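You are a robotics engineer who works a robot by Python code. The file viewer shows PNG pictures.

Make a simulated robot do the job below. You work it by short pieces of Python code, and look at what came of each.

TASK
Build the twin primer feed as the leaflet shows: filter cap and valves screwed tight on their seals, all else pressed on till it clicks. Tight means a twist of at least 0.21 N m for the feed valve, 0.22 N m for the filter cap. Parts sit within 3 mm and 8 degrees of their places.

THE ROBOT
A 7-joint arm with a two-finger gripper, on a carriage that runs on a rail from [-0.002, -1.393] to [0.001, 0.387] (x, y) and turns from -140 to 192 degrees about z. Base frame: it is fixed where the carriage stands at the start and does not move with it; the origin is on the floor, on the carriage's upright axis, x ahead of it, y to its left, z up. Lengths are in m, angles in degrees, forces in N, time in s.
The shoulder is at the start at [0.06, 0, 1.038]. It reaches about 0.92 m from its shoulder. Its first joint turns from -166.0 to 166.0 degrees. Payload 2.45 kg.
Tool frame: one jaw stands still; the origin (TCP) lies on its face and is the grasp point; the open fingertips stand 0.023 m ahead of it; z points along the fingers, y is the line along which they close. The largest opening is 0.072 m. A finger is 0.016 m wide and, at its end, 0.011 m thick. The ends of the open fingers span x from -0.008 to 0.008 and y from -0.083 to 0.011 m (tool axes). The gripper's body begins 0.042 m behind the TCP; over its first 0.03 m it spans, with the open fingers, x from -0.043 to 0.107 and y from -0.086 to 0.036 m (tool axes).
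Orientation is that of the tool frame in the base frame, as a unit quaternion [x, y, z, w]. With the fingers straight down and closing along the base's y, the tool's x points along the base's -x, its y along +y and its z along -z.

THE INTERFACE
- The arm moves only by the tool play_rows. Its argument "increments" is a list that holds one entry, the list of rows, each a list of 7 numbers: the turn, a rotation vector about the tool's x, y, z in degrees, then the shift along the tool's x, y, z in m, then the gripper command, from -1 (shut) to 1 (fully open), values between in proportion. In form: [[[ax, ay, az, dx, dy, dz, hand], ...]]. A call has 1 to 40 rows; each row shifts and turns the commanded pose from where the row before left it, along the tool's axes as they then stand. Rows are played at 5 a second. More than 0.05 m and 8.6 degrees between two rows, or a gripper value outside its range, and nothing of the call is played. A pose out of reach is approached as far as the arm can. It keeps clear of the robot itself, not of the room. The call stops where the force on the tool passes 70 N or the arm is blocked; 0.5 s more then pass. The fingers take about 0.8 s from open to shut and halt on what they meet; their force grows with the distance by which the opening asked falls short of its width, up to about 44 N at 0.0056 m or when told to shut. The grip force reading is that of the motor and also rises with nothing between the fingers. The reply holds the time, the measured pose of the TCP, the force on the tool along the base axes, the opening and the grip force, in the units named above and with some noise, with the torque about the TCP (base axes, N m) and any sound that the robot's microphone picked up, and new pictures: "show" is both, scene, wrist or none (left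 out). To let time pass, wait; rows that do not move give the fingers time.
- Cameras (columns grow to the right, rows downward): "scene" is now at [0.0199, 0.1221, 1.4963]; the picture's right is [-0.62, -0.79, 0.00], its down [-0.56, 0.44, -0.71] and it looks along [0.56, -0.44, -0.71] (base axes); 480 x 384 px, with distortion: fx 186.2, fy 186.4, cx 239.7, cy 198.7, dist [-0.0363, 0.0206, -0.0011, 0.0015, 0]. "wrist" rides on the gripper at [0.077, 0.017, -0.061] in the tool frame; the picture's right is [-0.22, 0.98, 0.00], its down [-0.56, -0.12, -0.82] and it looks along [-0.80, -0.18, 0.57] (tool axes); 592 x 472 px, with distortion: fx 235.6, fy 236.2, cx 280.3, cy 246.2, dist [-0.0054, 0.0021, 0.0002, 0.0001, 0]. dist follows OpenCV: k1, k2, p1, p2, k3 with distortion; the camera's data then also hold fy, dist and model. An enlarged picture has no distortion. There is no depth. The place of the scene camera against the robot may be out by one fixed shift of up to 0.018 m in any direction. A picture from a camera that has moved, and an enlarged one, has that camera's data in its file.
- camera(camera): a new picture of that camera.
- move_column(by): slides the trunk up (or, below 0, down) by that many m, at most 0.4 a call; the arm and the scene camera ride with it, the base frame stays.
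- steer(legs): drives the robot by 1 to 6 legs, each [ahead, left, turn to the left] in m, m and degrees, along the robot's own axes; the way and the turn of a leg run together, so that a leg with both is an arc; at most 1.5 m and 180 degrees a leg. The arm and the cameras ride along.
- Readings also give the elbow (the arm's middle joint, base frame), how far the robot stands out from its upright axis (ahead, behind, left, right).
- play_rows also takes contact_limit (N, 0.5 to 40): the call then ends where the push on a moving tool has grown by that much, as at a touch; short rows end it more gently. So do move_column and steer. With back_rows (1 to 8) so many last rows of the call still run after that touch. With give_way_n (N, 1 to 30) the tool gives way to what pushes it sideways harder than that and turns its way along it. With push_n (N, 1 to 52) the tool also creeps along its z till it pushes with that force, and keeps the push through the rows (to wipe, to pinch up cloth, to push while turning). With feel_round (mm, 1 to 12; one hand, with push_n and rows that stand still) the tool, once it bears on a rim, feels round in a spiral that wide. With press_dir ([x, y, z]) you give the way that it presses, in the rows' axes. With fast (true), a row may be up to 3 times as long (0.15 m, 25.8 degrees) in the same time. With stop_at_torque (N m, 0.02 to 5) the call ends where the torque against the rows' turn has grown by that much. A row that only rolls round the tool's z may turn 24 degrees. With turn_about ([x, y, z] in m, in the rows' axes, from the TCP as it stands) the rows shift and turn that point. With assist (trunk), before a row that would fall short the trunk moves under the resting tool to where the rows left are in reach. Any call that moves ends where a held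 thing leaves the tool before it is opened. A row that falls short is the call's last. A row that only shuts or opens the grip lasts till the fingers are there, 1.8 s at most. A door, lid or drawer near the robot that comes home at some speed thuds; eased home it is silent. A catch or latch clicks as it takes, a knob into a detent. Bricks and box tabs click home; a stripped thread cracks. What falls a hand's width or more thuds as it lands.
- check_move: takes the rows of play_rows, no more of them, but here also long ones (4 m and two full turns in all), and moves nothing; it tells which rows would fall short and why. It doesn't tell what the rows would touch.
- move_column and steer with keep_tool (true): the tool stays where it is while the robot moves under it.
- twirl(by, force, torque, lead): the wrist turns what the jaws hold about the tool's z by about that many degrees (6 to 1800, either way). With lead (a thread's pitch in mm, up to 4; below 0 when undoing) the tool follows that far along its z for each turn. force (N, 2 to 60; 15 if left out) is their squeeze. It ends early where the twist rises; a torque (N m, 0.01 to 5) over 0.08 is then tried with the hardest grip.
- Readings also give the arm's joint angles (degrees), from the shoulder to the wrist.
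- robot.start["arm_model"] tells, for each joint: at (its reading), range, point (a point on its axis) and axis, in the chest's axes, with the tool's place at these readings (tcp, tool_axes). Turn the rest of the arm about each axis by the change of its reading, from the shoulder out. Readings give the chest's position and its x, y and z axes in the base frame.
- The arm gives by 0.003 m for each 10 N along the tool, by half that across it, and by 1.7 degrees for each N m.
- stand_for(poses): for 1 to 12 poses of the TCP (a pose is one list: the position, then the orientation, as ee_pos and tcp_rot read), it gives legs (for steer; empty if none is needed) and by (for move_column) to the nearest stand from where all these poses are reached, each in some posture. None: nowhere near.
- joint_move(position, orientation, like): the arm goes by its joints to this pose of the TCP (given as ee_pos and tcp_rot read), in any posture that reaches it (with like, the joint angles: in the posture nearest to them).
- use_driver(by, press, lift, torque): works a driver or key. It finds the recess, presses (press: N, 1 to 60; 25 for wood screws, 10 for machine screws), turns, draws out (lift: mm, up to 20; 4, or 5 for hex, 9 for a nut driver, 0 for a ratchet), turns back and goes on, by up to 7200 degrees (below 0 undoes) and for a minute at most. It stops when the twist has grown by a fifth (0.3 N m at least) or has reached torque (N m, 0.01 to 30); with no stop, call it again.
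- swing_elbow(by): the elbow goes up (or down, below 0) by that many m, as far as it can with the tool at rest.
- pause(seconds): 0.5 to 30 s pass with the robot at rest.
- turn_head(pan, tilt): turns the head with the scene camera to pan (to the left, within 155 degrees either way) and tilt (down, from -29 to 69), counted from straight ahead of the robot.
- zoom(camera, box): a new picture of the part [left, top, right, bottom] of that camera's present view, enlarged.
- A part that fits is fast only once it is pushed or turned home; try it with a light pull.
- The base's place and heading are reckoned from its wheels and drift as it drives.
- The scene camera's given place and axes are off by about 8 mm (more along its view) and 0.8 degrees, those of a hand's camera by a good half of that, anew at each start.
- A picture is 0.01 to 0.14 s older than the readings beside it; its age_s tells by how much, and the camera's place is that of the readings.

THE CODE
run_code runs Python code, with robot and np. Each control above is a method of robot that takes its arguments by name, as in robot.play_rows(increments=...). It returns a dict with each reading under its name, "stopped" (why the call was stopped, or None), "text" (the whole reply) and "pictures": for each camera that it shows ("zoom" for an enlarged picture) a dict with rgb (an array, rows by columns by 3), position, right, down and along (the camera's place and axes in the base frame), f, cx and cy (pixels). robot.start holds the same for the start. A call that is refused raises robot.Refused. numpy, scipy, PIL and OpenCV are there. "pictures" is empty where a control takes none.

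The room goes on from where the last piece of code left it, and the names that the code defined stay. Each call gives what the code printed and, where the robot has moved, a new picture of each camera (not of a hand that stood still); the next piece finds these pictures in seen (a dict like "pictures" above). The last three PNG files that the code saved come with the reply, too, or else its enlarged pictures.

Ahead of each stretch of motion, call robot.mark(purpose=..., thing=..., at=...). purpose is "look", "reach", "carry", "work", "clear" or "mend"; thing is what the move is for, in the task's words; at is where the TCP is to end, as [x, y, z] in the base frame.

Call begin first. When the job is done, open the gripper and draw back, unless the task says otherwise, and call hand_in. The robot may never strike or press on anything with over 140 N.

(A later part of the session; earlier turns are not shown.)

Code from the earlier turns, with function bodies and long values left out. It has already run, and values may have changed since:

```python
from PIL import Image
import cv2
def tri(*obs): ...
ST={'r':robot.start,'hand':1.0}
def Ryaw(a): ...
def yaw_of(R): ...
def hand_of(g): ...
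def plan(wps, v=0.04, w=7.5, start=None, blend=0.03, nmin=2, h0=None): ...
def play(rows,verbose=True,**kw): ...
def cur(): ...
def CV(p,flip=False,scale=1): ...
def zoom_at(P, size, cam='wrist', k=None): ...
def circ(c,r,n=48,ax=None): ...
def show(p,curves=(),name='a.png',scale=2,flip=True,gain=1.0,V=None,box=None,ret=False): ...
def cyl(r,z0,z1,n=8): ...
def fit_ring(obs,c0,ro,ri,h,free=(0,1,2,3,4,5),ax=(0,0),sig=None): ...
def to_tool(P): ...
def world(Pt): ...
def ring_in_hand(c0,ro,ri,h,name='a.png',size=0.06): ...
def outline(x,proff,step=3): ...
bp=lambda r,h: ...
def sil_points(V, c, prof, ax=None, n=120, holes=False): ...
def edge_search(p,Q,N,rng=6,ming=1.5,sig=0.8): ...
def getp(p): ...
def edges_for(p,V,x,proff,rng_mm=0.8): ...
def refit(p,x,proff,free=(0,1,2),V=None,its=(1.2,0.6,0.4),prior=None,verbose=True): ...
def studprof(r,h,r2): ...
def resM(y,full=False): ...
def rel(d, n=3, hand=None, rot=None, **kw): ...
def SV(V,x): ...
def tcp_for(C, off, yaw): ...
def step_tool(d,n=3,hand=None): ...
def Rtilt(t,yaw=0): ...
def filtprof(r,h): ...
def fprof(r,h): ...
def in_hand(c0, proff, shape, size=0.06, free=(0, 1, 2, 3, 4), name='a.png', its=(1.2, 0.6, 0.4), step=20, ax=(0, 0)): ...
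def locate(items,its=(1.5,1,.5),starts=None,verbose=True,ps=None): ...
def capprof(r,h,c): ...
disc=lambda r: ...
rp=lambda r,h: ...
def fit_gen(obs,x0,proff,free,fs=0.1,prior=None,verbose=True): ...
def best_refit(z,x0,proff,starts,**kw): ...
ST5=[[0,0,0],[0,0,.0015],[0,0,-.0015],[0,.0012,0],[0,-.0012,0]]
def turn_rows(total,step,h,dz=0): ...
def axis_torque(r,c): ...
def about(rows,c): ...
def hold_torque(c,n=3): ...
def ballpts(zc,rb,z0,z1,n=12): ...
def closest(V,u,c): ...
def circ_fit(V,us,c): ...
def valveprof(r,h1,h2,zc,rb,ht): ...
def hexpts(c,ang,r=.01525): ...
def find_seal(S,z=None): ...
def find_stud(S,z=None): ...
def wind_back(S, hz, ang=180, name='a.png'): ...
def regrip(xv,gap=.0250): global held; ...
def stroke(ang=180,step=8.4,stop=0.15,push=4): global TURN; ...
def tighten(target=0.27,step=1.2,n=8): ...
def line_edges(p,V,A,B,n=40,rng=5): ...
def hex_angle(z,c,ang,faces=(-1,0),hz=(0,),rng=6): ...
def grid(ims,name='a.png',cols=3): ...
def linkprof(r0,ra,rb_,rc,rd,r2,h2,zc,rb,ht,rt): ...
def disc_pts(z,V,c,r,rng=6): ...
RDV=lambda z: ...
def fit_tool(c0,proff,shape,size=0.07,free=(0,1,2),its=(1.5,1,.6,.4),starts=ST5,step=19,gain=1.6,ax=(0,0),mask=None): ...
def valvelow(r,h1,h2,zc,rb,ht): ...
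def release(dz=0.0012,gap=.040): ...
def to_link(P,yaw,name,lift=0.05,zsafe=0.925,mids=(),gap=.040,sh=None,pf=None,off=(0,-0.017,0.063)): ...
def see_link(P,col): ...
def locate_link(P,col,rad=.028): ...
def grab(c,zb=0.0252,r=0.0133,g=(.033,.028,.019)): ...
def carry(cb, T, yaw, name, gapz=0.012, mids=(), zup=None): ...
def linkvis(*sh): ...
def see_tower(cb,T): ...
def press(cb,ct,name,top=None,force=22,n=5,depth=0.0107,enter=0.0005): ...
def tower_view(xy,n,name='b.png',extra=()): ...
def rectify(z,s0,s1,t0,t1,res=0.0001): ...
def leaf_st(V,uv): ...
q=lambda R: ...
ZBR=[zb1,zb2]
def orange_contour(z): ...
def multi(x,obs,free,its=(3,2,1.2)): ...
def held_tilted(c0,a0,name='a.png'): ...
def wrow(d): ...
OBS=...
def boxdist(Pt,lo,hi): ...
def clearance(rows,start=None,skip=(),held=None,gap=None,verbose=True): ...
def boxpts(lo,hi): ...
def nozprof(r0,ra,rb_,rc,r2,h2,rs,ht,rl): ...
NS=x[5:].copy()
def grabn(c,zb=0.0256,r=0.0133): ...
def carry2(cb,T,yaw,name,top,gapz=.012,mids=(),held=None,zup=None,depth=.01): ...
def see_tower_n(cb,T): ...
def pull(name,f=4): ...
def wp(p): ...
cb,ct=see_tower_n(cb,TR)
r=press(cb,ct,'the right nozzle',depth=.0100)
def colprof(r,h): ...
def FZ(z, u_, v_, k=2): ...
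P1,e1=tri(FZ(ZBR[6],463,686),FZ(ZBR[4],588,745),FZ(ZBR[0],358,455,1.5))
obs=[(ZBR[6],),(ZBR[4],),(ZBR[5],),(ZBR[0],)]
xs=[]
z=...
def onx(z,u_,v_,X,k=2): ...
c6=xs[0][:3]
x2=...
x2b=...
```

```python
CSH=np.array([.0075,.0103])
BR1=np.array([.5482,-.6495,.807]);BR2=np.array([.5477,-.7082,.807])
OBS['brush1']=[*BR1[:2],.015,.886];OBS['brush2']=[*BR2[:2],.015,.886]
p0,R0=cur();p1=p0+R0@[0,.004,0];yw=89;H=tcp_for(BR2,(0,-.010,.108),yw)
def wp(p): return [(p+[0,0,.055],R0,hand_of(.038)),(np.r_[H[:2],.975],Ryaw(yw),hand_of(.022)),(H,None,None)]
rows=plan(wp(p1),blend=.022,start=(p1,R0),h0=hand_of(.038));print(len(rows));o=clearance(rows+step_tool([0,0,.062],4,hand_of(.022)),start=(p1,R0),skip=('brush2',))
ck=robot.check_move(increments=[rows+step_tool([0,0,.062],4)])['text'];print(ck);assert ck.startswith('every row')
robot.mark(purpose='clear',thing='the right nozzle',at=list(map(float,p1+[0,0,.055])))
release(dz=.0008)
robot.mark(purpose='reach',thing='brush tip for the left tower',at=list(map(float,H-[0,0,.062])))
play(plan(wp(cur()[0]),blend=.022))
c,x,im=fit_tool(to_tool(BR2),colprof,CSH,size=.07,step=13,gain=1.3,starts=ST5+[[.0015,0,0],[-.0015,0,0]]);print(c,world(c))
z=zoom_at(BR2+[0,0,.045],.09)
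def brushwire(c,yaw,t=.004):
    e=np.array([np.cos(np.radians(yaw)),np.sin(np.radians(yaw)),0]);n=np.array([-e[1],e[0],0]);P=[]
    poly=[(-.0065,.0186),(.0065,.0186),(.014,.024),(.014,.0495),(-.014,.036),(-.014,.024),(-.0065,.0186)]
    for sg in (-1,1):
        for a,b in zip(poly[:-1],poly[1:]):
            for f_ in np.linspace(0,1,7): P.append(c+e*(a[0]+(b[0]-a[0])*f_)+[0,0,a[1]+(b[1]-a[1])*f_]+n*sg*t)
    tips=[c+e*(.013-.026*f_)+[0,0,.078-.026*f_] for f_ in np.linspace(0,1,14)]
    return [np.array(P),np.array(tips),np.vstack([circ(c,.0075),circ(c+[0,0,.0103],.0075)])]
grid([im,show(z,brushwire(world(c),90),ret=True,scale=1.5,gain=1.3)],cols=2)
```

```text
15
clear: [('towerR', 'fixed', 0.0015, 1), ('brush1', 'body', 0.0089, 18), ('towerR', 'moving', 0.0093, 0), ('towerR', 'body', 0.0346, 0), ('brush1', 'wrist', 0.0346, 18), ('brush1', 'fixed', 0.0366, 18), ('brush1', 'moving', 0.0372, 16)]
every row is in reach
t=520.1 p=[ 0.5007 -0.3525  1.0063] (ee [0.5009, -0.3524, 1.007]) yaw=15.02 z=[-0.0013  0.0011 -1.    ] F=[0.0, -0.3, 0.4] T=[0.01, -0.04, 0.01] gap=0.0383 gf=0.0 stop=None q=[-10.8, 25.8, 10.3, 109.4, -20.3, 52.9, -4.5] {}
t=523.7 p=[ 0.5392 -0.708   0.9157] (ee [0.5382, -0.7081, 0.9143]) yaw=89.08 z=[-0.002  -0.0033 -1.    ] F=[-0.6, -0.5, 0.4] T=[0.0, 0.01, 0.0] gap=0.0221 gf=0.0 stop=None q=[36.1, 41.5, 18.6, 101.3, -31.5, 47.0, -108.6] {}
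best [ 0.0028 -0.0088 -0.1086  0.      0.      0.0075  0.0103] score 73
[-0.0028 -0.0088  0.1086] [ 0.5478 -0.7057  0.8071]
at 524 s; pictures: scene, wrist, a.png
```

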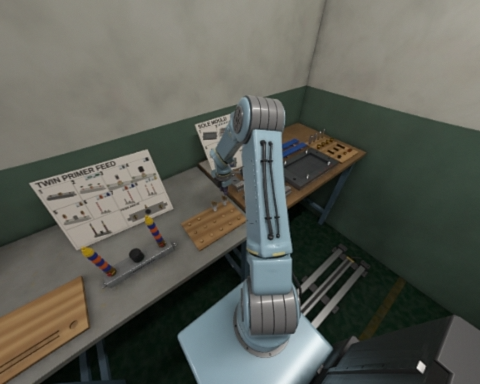

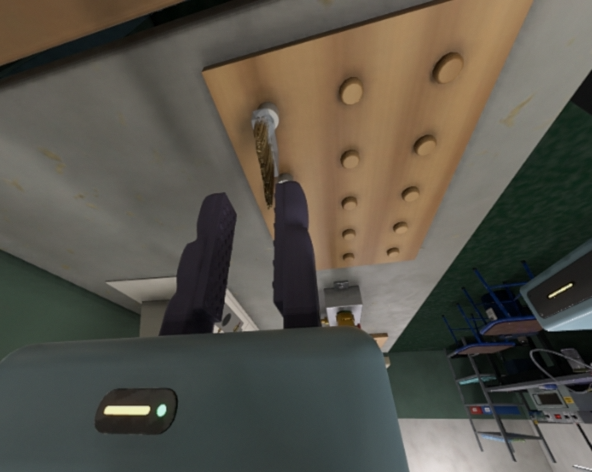

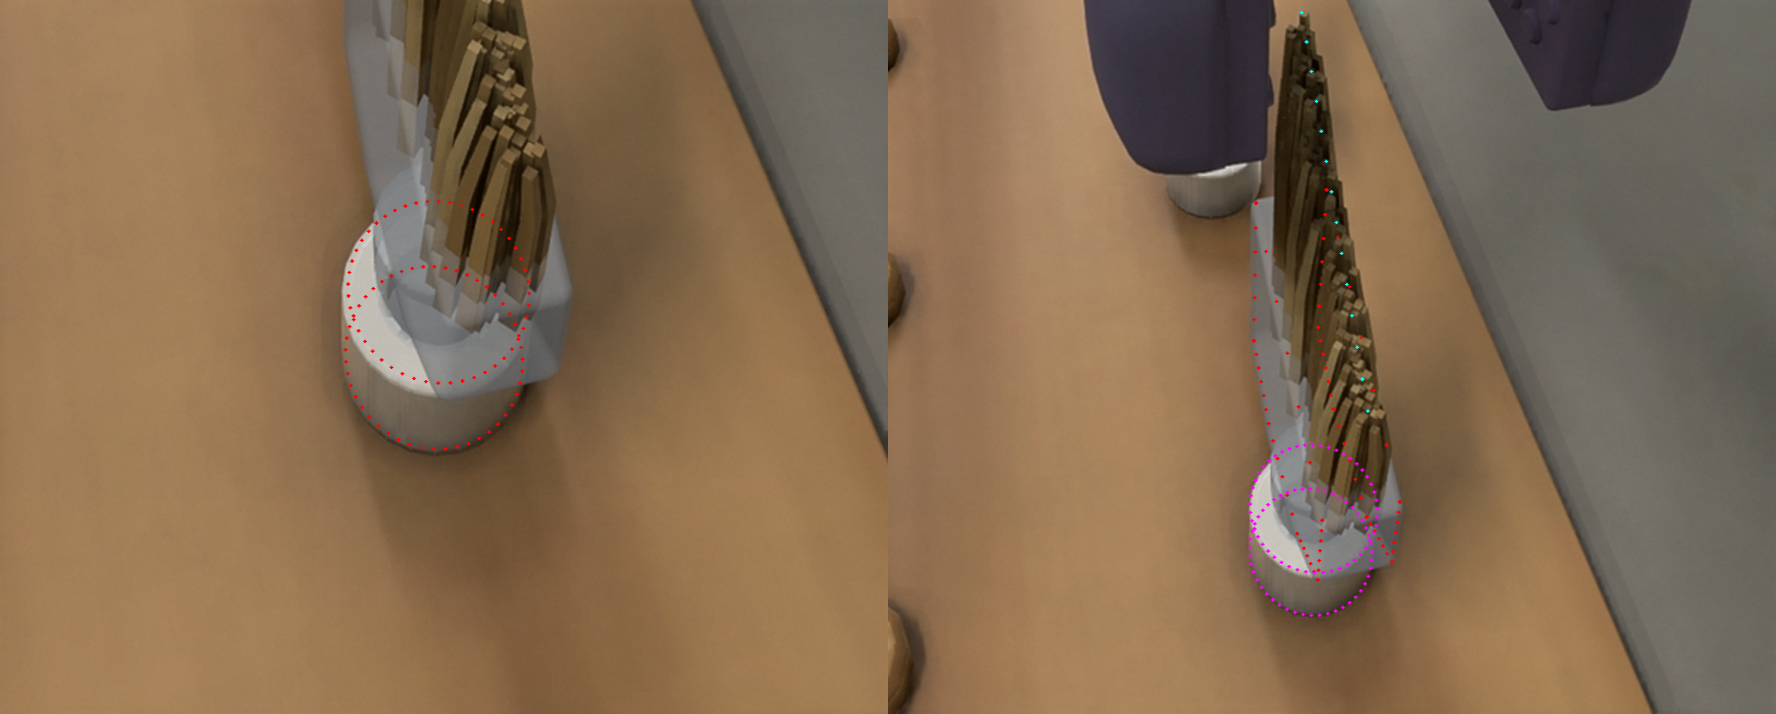

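```python
def down_brush(c):
    rows=step_tool([c[0],c[1]+.0044+.003,c[2]-.046],7)
    r=play(rows)
    c2,x,im=fit_tool([0,-.0074,.046],colprof,CSH,size=.05,step=13,gain=1.5,starts=ST5);print(c2)
    return c2,im
c2,im=down_brush(c)
z=zoom_at(world(c2)+[0,0,.04],.11)
grid([im,show(z,brushwire(world(c2),90,.0044),ret=True,scale=1.5,gain=1.5)],cols=2)
```

```text
t=525.4 p=[ 0.5383 -0.7078  0.852 ] (ee [0.5382, -0.7062, 0.8538]) yaw=89.20 z=[-0.0019 -0.0029 -1.    ] F=[-0.3, 0.7, 0.7] T=[0.02, 0.0, 0.01] gap=0.0221 gf=0.0 stop=None q=[34.2, 47.7, 16.1, 102.2, -32.1, 38.7, -103.6] {}
best [ 0.0005 -0.0085 -0.0464  0.      0.      0.0075  0.0103] score 73
[-0.0005 -0.0085  0.0464]
at 525 s; pictures: scene, wrist, a.png
```

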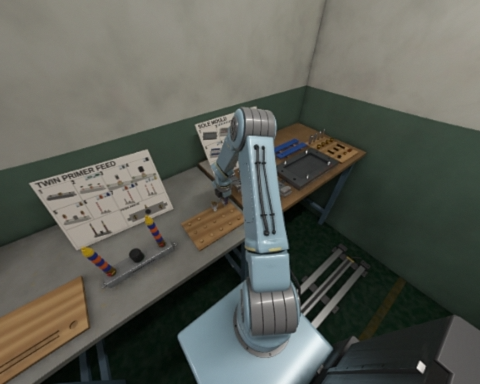

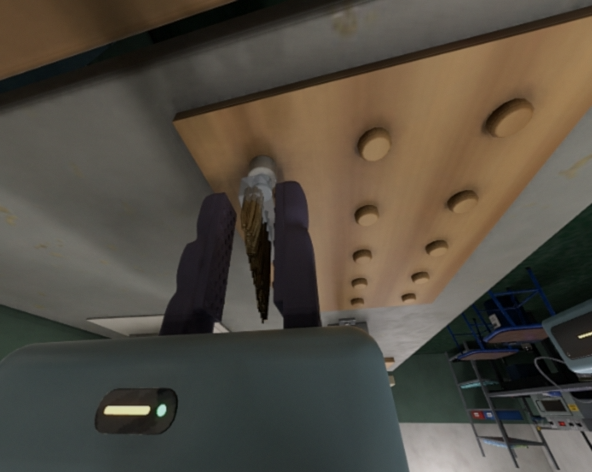

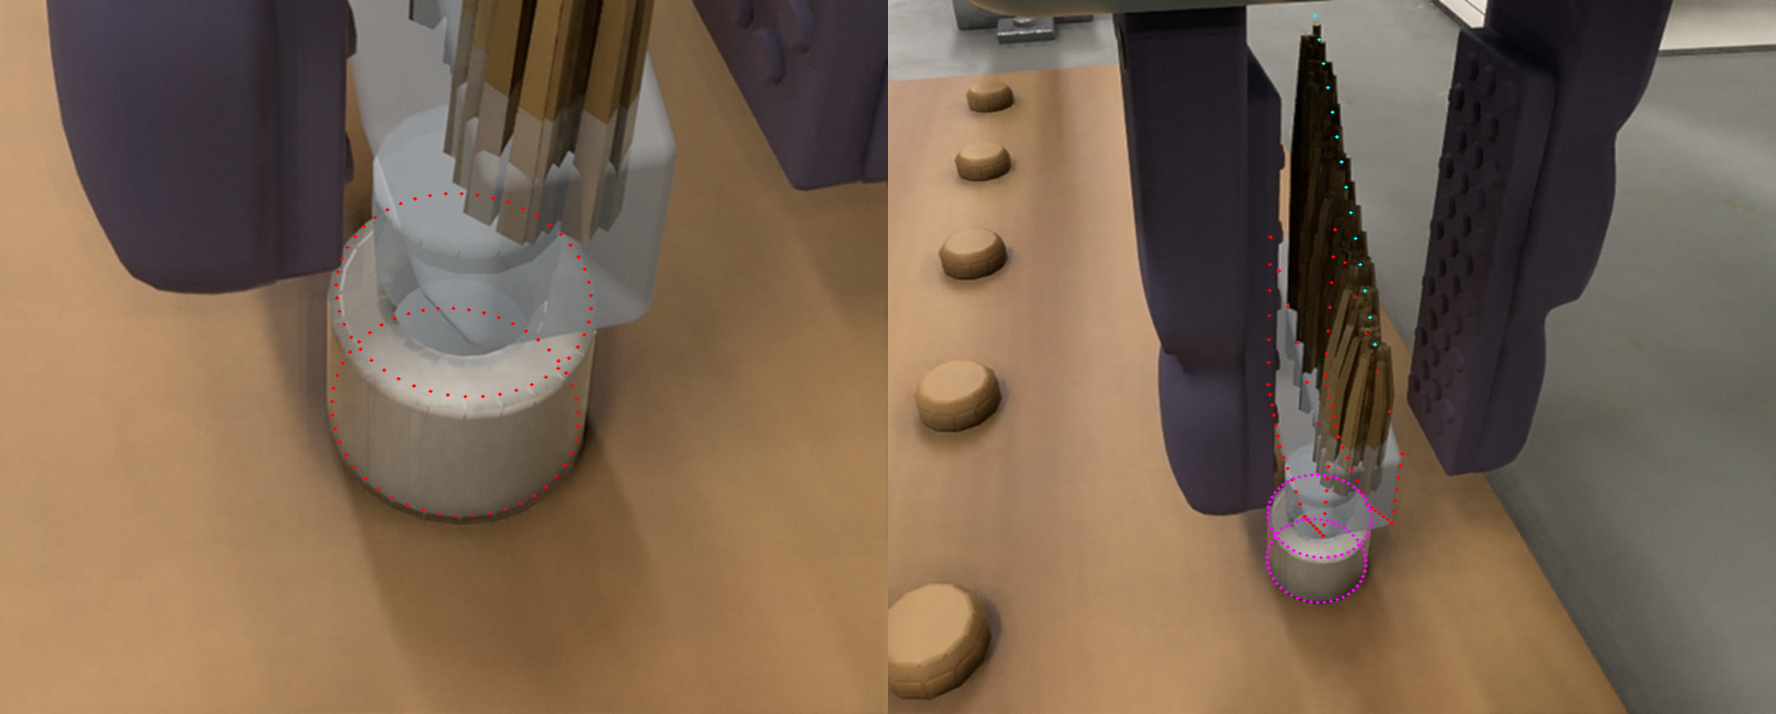

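```python
def close_brush(c2):
    dy=c2[1]+.0044+.0002
    play([[0,0,0,0,dy*.5,0,hand_of(.016)],[0,0,0,0,dy*.5,0,hand_of(.011)],[0,0,0,0,0,0,hand_of(.001)],[0,0,0,0,0,0,hand_of(.001)]])
close_brush(c2)
c3,x,im=fit_tool([c2[0],-.004,c2[2]],colprof,CSH,size=.05,step=13,gain=1.5,starts=ST5);print(c3)
z=zoom_at(world(c3)+[0,0,.04],.11)
grid([im,show(z,brushwire(world(c3),yaw_of(cur()[1]),.0044),ret=True,scale=1.5,gain=1.5)],cols=2)
```

```text
t=526.8 p=[ 0.5419 -0.7062  0.8538] (ee [0.5435, -0.7056, 0.8535]) yaw=89.16 z=[-0.0024 -0.0029 -1.    ] F=[-0.3, -0.2, 0.1] T=[-0.02, 0.0, 0.0] gap=0.0076 gf=43.6 stop=None q=[33.9, 48.0, 16.2, 101.3, -32.2, 39.3, -103.7] {'mean force': [-0.26, -0.61, -0.01]}
best [ 0.0001 -0.0044 -0.0464  0.      0.      0.0075  0.0103] score 75
[-0.0001 -0.0044  0.0464]
at 527 s; pictures: scene, wrist, a.png
```

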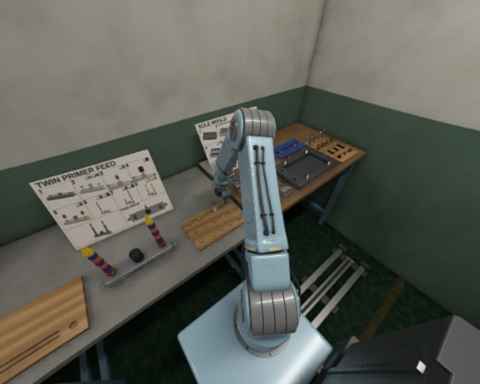

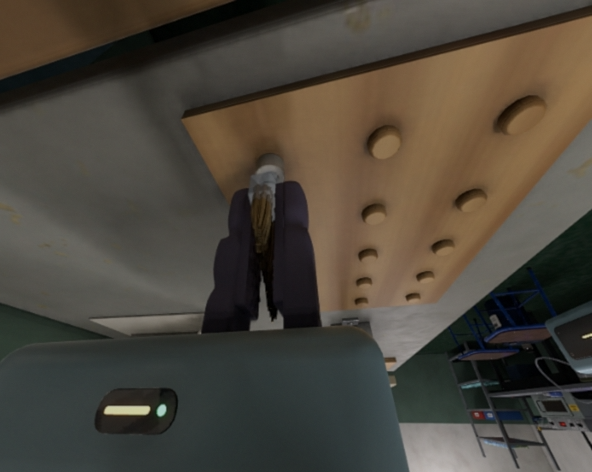

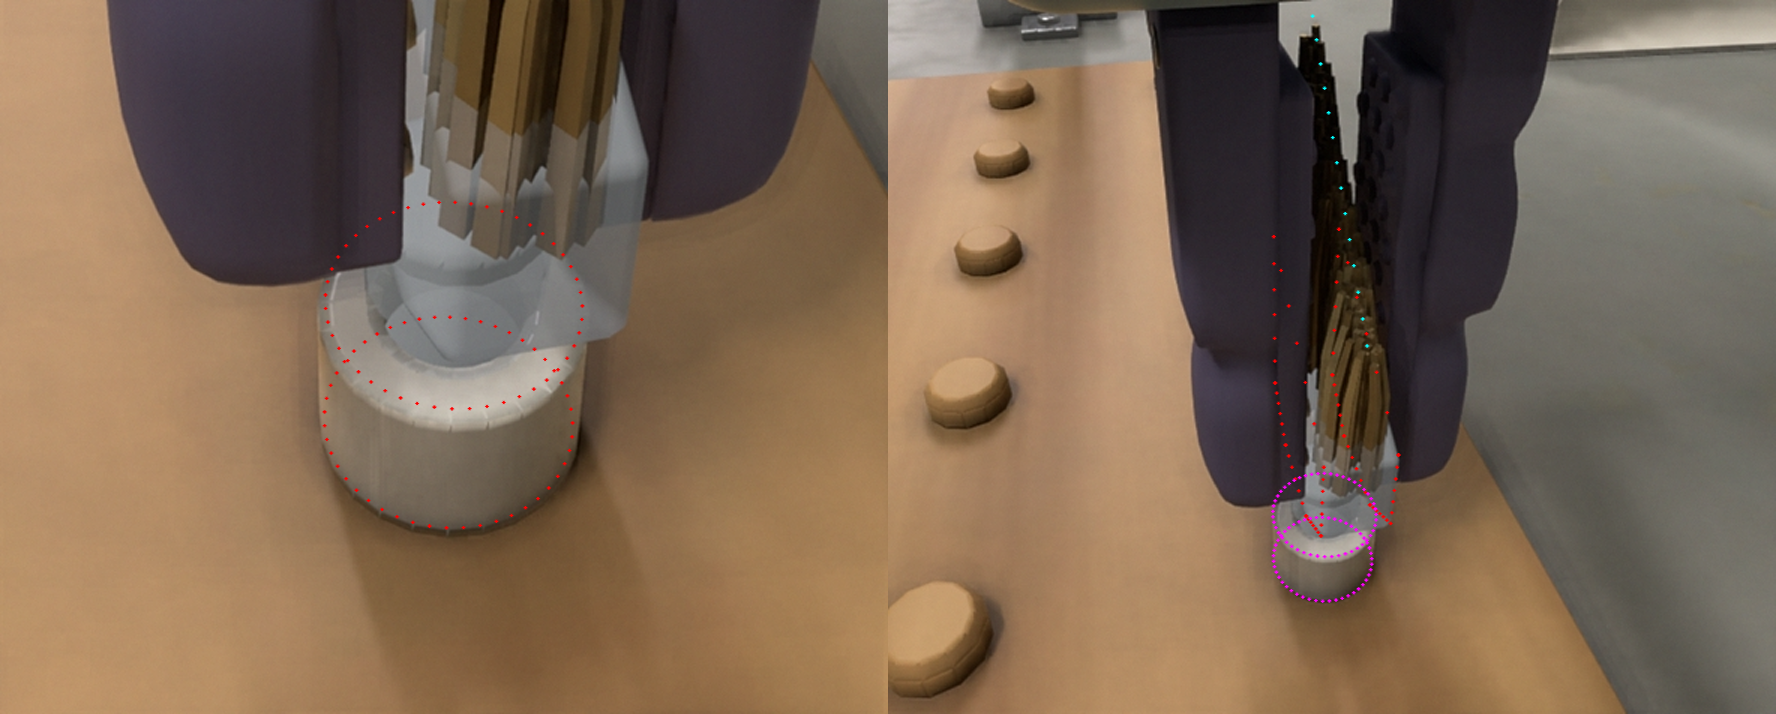

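```python
del OBS['brush2'];cb=c3.copy()
NL=np.array([.5035,-.1790,.9790]);yw=-1.5
p0,R0=cur();H=tcp_for(NL+[0,0,NS[7]+.012],cb,yw)
wps=[(p0+[0,0,.14],R0,None),(np.r_[.535,-.47,H[2]+.02],Ryaw(45),None),(H+[0,0,.018],Ryaw(yw),None),(H,None,None)]
rows=plan(wps,blend=.04);print(len(rows))
o=clearance(rows,held=(np.array([-.014,-.012,-.033]),np.array([.014,.003,cb[2]])),gap=.0076);assert o[0][1][0]>.005
ck=robot.check_move(increments=[rows])['text'];print(ck);assert ck.startswith('every row')
robot.mark(purpose='carry',thing='brush tip onto the left nozzle',at=list(map(float,H-[0,0,.02])))
play(rows)
def see_brush(cb,N):
    cb,x,i1=fit_tool(cb,colprof,CSH,size=.05,step=13,gain=1.5,starts=ST5[:3],its=(.8,.5,.3))
    cn,xn,i2=fit_tool(to_tool(N),nozprof,NS,size=.06,its=(1.5,1,.6,.3),step=12,starts=ST5+[[.0015,0,0],[-.0015,0,0]])
    print('held',cb,'nozzle',cn,'world',world(cn),'gap',cn[2]-NS[7]-cb[2]);grid([i1,i2],cols=2);return cb,cn
cb,cn=see_brush(cb,NL)
```

```text
20
clear: [('towerL', 'held', 0.0065, 19), ('brush1', 'body', 0.015, 0), ('towerR', 'held', 0.0266, 13), ('brush1', 'held', 0.0278, 0), ('towerL', 'moving', 0.0299, 19), ('towerL', 'fixed', 0.0301, 19), ('brush1', 'moving', 0.0338, 0)]
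every row is in reach
t=531.2 p=[ 0.5073 -0.1745  1.0748] (ee [0.5069, -0.1737, 1.0743]) yaw=-1.72 z=[-0.0007  0.003  -1.    ] F=[-0.3, -0.8, 0.3] T=[-0.01, -0.01, 0.01] gap=0.0076 gf=44.0 stop=None q=[-29.5, 32.2, 10.5, 84.4, -27.1, 75.2, 21.5] {}
best [-0.     -0.0043 -0.0469  0.      0.      0.0075  0.0103] score 70
best [-0.0034 -0.0068 -0.0945  0.      0.      0.012   0.0131  0.0133  0.0124  0.0068  0.0291  0.0035  0.0371  0.0071] score 90
held [ 0.     -0.0043  0.0469] nozzle [ 0.0034 -0.0068  0.0945] world [ 0.5036 -0.1809  0.9802] gap 0.010607282637568737
at 531 s; pictures: scene, wrist, a.png
```

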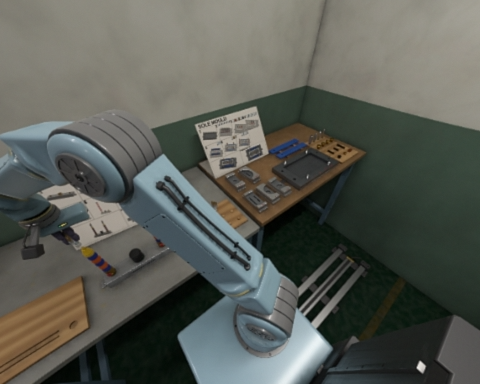

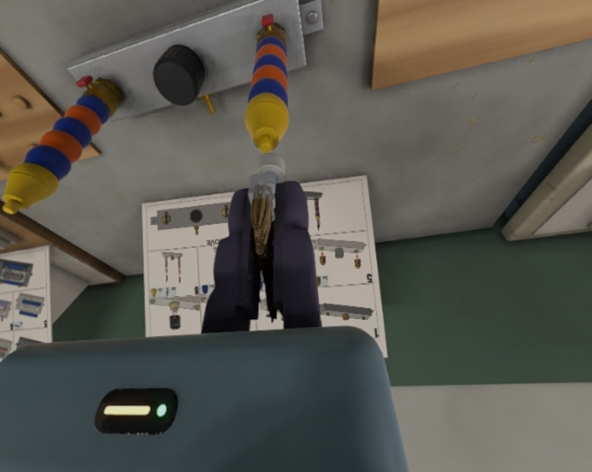

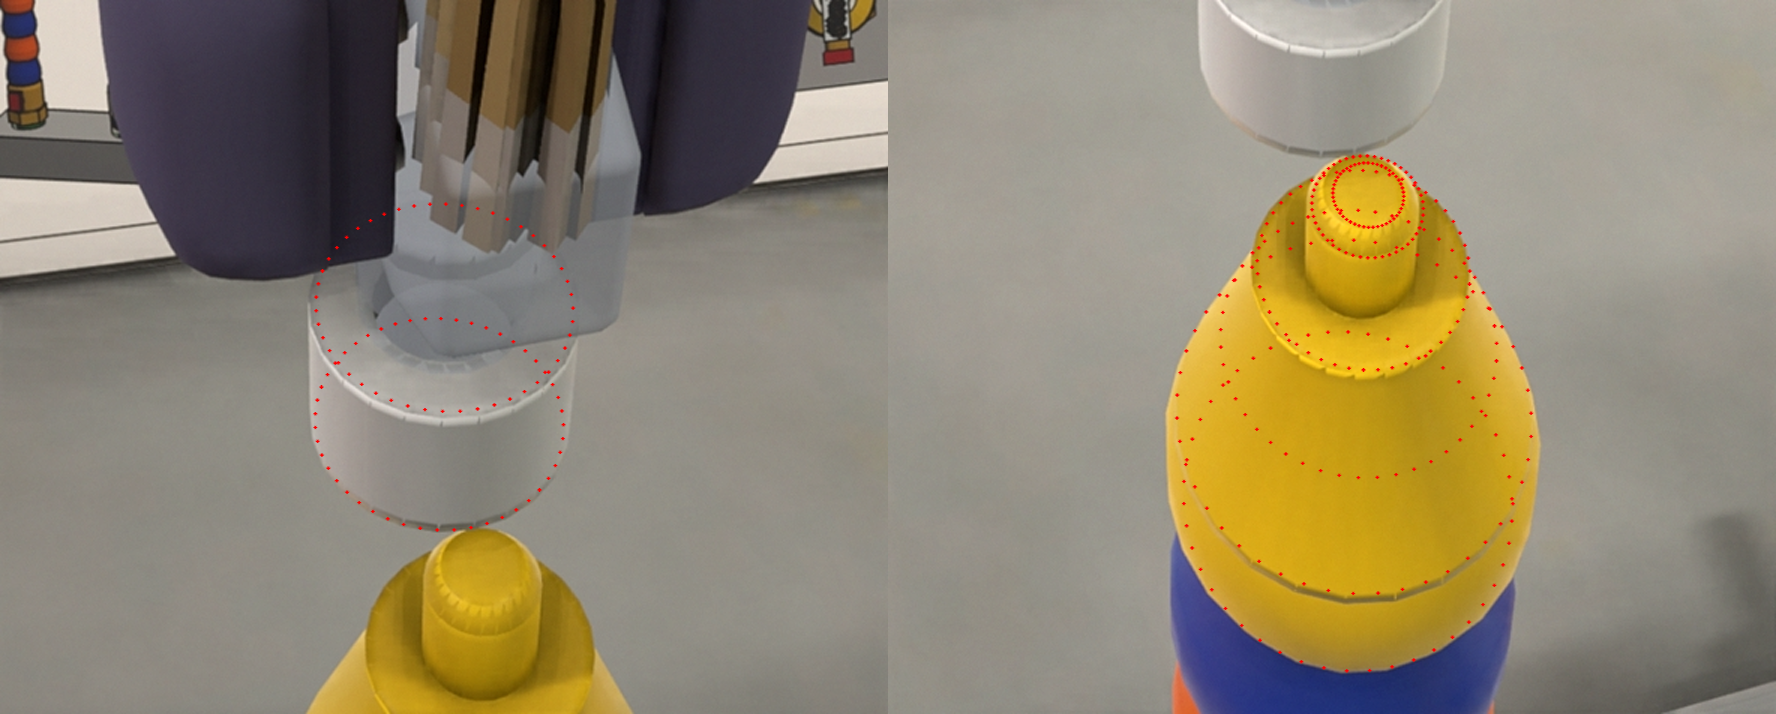

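```python
d=cn-cb;gap=d[2]-NS[7]
robot.mark(purpose='carry',thing='brush tip onto the left nozzle',at=list(map(float,world([d[0],d[1],gap+.008]))))
play(step_tool([d[0],d[1]+.0001,gap-.003],3))
cb,cn=see_brush(cb,world(cb+[0,0,.003+NS[7]]));print(cn-cb)
```

```text
t=532.3 p=[ 0.5028 -0.1757  1.0664] (ee [0.5025, -0.1768, 1.0667]) yaw=-1.54 z=[ 0.0016  0.0045 -1.    ] F=[-0.9, 0.3, 0.2] T=[-0.02, 0.03, -0.01] gap=0.0076 gf=43.5 stop=None q=[-29.3, 31.9, 10.5, 86.4, -26.4, 73.2, 22.3] {}
best [-0.0002 -0.0042 -0.0467  0.      0.      0.0075  0.0103] score 76
best [ 0.0001 -0.0033 -0.0866  0.      0.      0.012   0.0131  0.0133  0.0124  0.0068  0.0291  0.0035  0.0371  0.0071] score 82
held [ 0.0002 -0.0042  0.0467] nozzle [-0.0001 -0.0033  0.0866] world [ 0.503  -0.1786  0.9799] gap 0.0028671204350651444
[-0.0003  0.0009  0.0399]
at 532 s; pictures: scene, wrist, a.png
```

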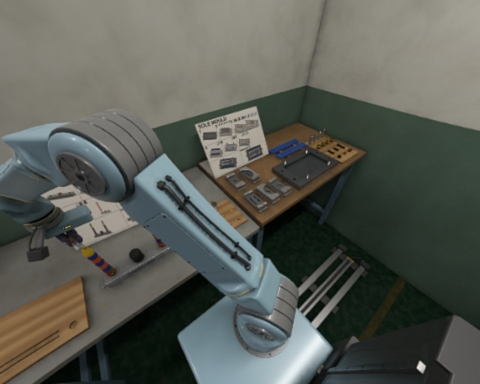

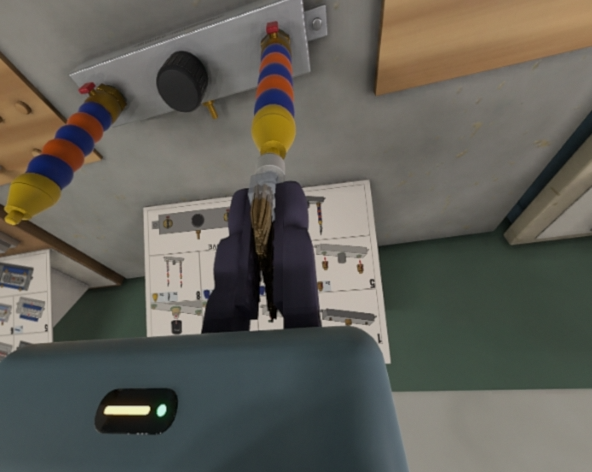

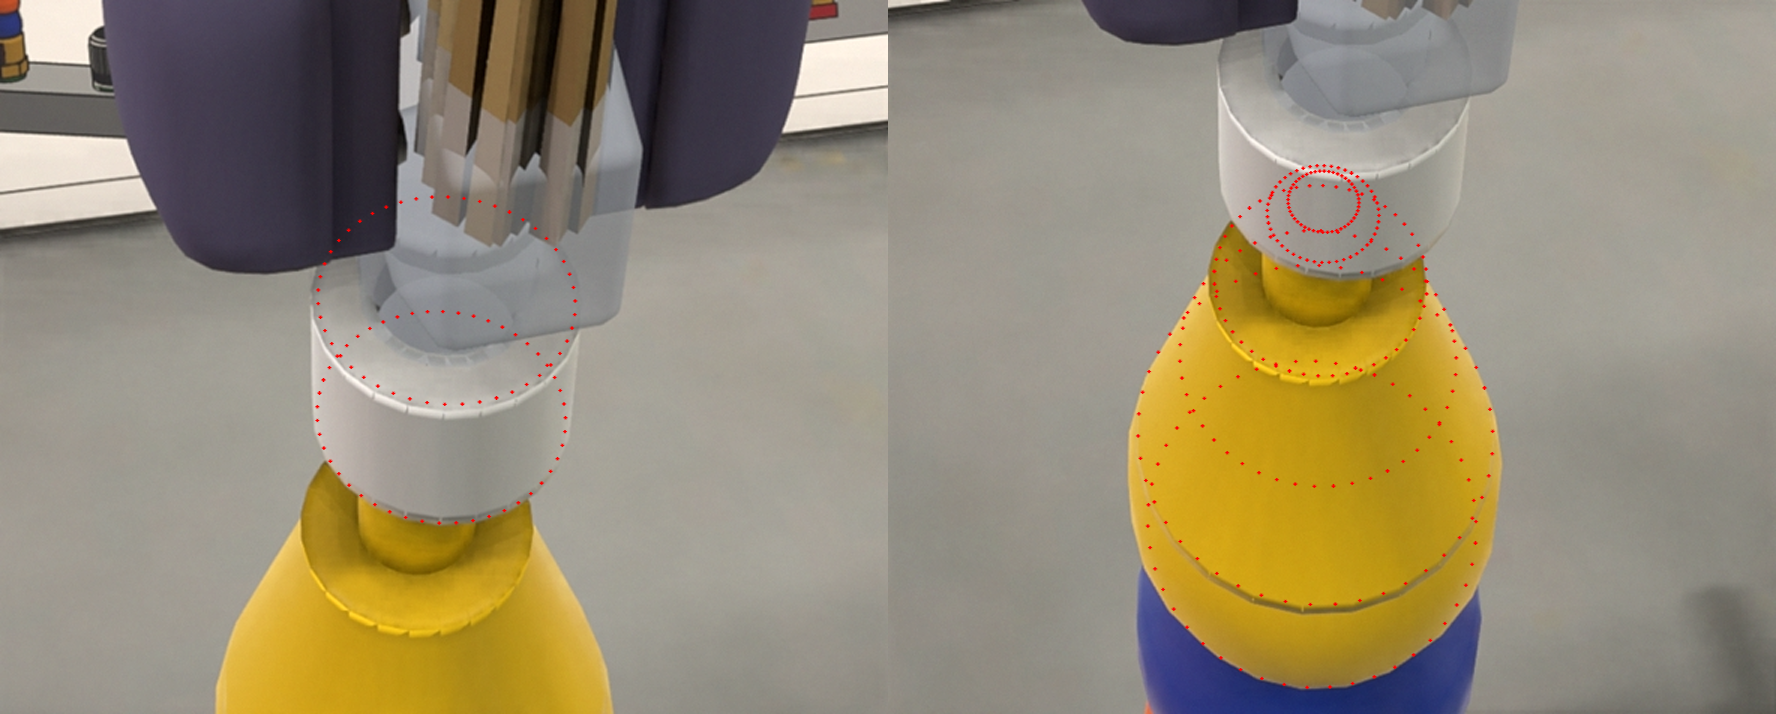

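```python
d=cn-cb;gap=d[2]-NS[7];h=ST['hand'];e0=np.array(ST['r']['ee_pos'])
robot.mark(purpose='work',thing='press the left brush tip home',at=list(map(float,world([d[0],d[1],gap+.008]))))
r=play([[0,0,0,d[0],d[1]+.0001,.0012,h]]+[[0,0,0,0,0,.0025,h]]*4,contact_limit=4)
print('sunk',e0[2]-r['ee_pos'][2],'gap was',gap)
sk=e0[2]-r['ee_pos'][2]
cb,cn=see_brush(cb,world(cb+[0,0,gap-sk+NS[7]]));print(cn-cb)
```

```text
t=533.8 p=[ 0.5026 -0.1757  1.062 ] (ee [0.5027, -0.1746, 1.0631]) yaw=-1.59 z=[-0.0002  0.0041 -1.    ] F=[-0.2, 0.6, 0.3] T=[-0.03, 0.01, -0.01] gap=0.0076 gf=43.3 stop=stopped in row 5: the force on the tool changed by as much as was asked; the commanded pose now lies on the row's line, as far along as the tool got q=[-29.5, 32.2, 10.5, 86.7, -26.3, 72.5, 22.6] {'stopped in row 5': "the force on the tool changed by as much as was asked; the commanded pose now lies on the row's line, as far along as the tool got"}
sunk 0.0036000000000000476 gap was 0.0028671204350651444
best [-0.0002 -0.0042 -0.0466  0.      0.      0.0075  0.0103] score 79
best [ 0.0009 -0.0041 -0.0826  0.      0.      0.012   0.0131  0.0133  0.0124  0.0068  0.0291  0.0035  0.0371  0.0071] score 80
held [ 0.0002 -0.0042  0.0466] nozzle [-0.0009 -0.0041  0.0826] world [ 0.5034 -0.1795  0.9794] gap -0.0010004650966177336
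[-0.0012  0.0001  0.0361]
at 534 s; pictures: scene, wrist, a.png
```

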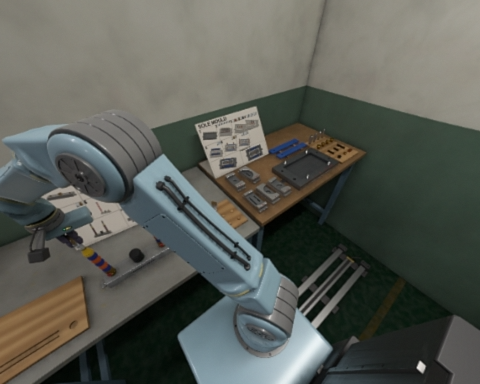

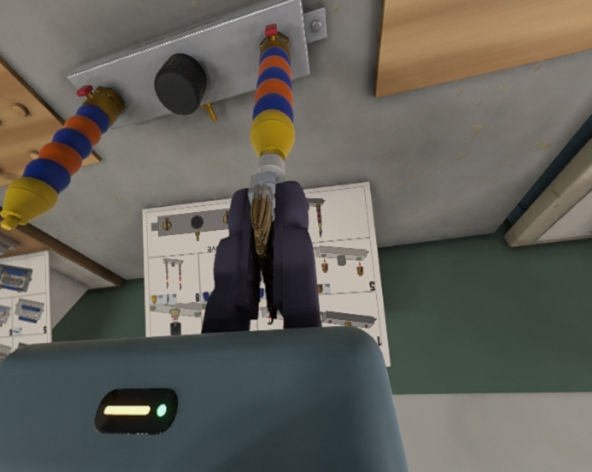

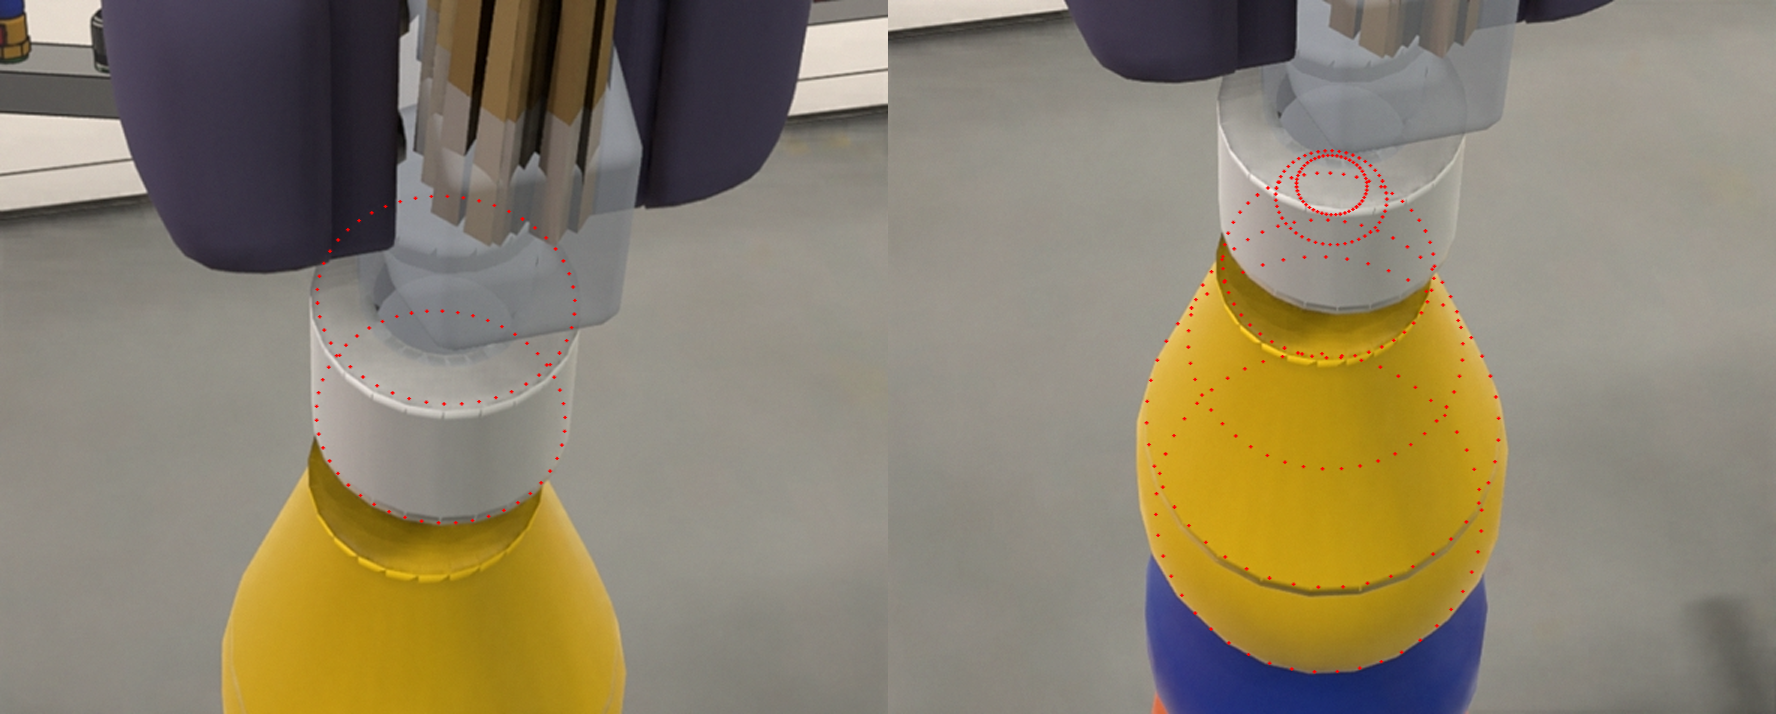

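```python
h=ST['hand'];e1=np.array(ST['r']['ee_pos'])
r=play([[0,0,0,-.0006,0,0,h]]+[[0,0,0,0,0,0,h]]*5,push_n=15)
print('sunk',e1[2]-r['ee_pos'][2],r.get('heard'));sk=e1[2]-r['ee_pos'][2]
cb,cn=see_brush(cb,world(cb+[0,0,-.001-sk+NS[7]]));print(cn-cb)
```

```text
t=535.1 p=[ 0.5041 -0.1748  1.062 ] (ee [0.5032, -0.1752, 1.0633]) yaw=-1.55 z=[ 0.0068  0.0056 -1.    ] F=[-0.2, -0.6, 15.0] T=[-0.06, -0.05, 0.0] gap=0.0076 gf=43.8 stop=None q=[-29.6, 32.3, 10.4, 86.6, -26.3, 71.9, 23.0] {'mean force': [-0.01, -0.49, 14.14]}
sunk -0.00019999999999997797 None
best [-0.0001 -0.0043 -0.0468  0.      0.      0.0075  0.0103] score 79
best [ 0.0001 -0.0043 -0.0822  0.      0.      0.012   0.0131  0.0133  0.0124  0.0068  0.0291  0.0035  0.0371  0.0071] score 76
held [ 0.0001 -0.0043  0.0468] nozzle [-0.0001 -0.0043  0.0822] world [ 0.5047 -0.1787  0.9798] gap -0.0017046596714262313
[-0.0002 -0.0001  0.0354]
at 535 s; pictures: scene, wrist, a.png
```

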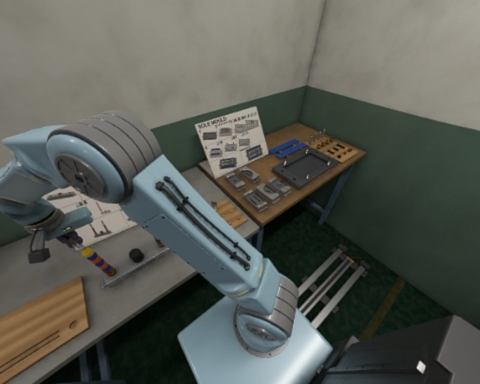

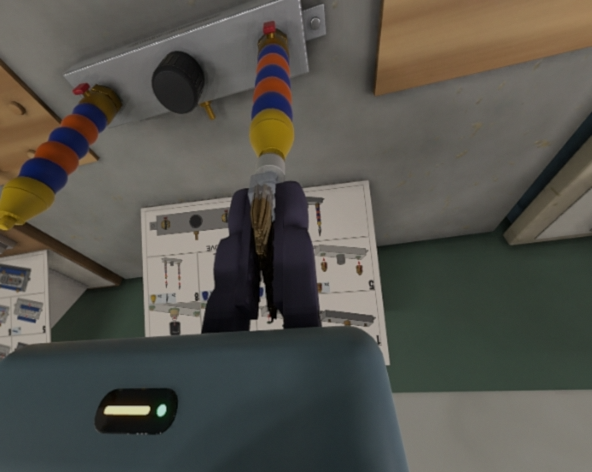

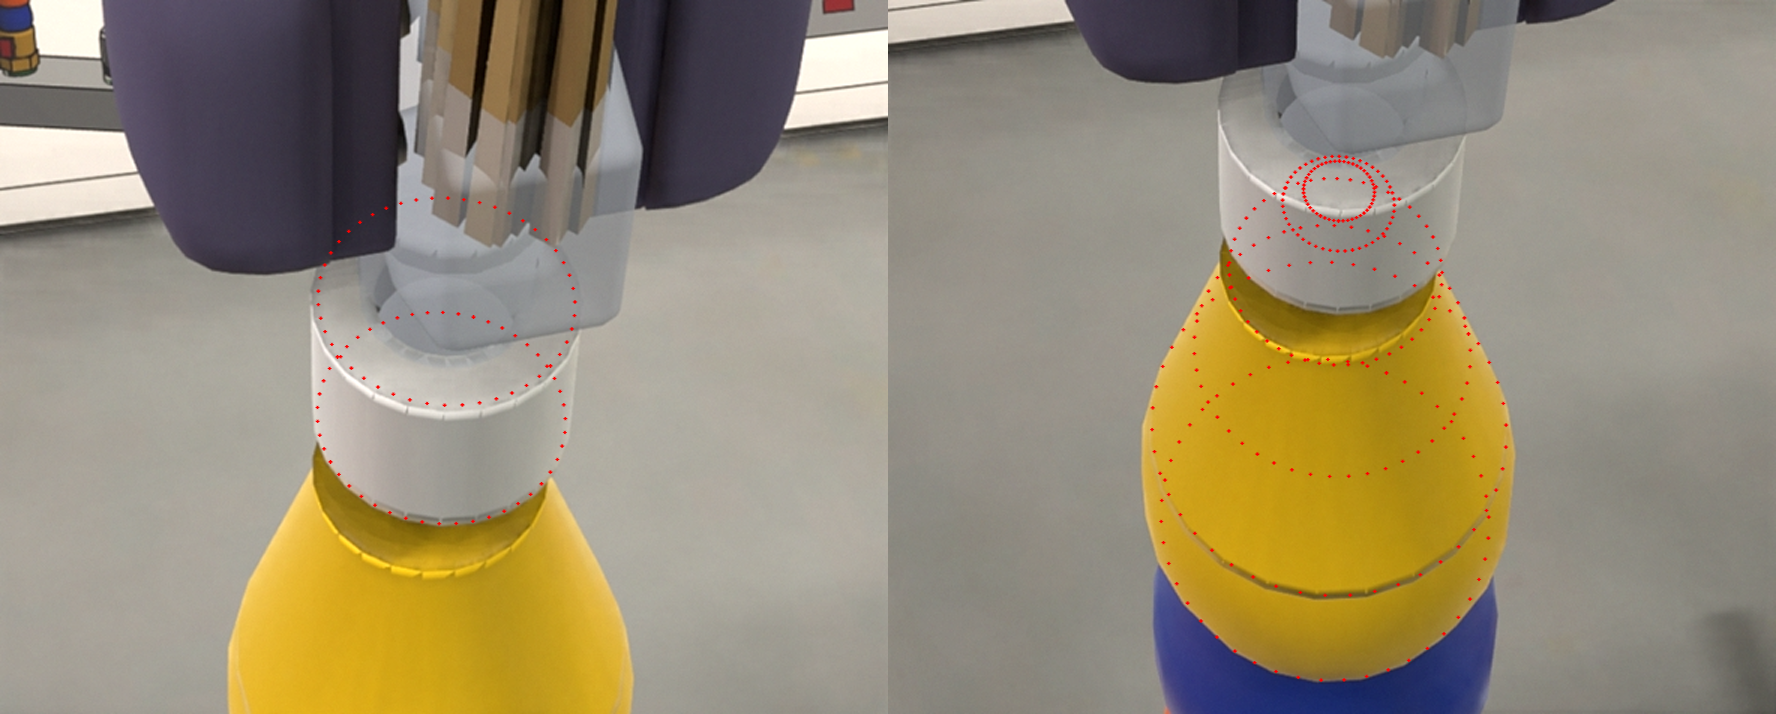

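```python
h=ST['hand'];e1=np.array(ST['r']['ee_pos'])
r=play([[0,0,0,0,0,0,h]]*5,push_n=26)
print('sunk',e1[2]-r['ee_pos'][2],r.get('heard'));sk=e1[2]-r['ee_pos'][2]
cb,cn=see_brush(cb,world(cb+[0,0,-.0015-sk+NS[7]]));print(cn-cb)
```

```text
t=536.4 p=[ 0.5039 -0.1757  1.0597] (ee [0.5038, -0.1754, 1.061]) yaw=-1.53 z=[ 0.0137  0.0078 -0.9999] F=[0.6, 0.1, 24.6] T=[-0.12, -0.09, 0.0] gap=0.0076 gf=43.8 stop=None q=[-29.6, 32.3, 10.3, 86.9, -26.2, 71.3, 23.2] {'mean force': [0.53, -0.14, 23.07]}
sunk 0.0022999999999999687 None
best [-0.0002 -0.0042 -0.0466  0.      0.      0.0075  0.0103] score 78
best [-0.0004 -0.0041 -0.0816  0.      0.      0.012   0.0131  0.0133  0.0124  0.0068  0.0291  0.0035  0.0371  0.0071] score 76
held [ 0.0002 -0.0042  0.0466] nozzle [ 0.0004 -0.0041  0.0816] world [ 0.5045 -0.1791  0.978 ] gap -0.0019805078566308143
[0.0002 0.0002 0.0351]
at 536 s; pictures: scene, wrist, a.png
```

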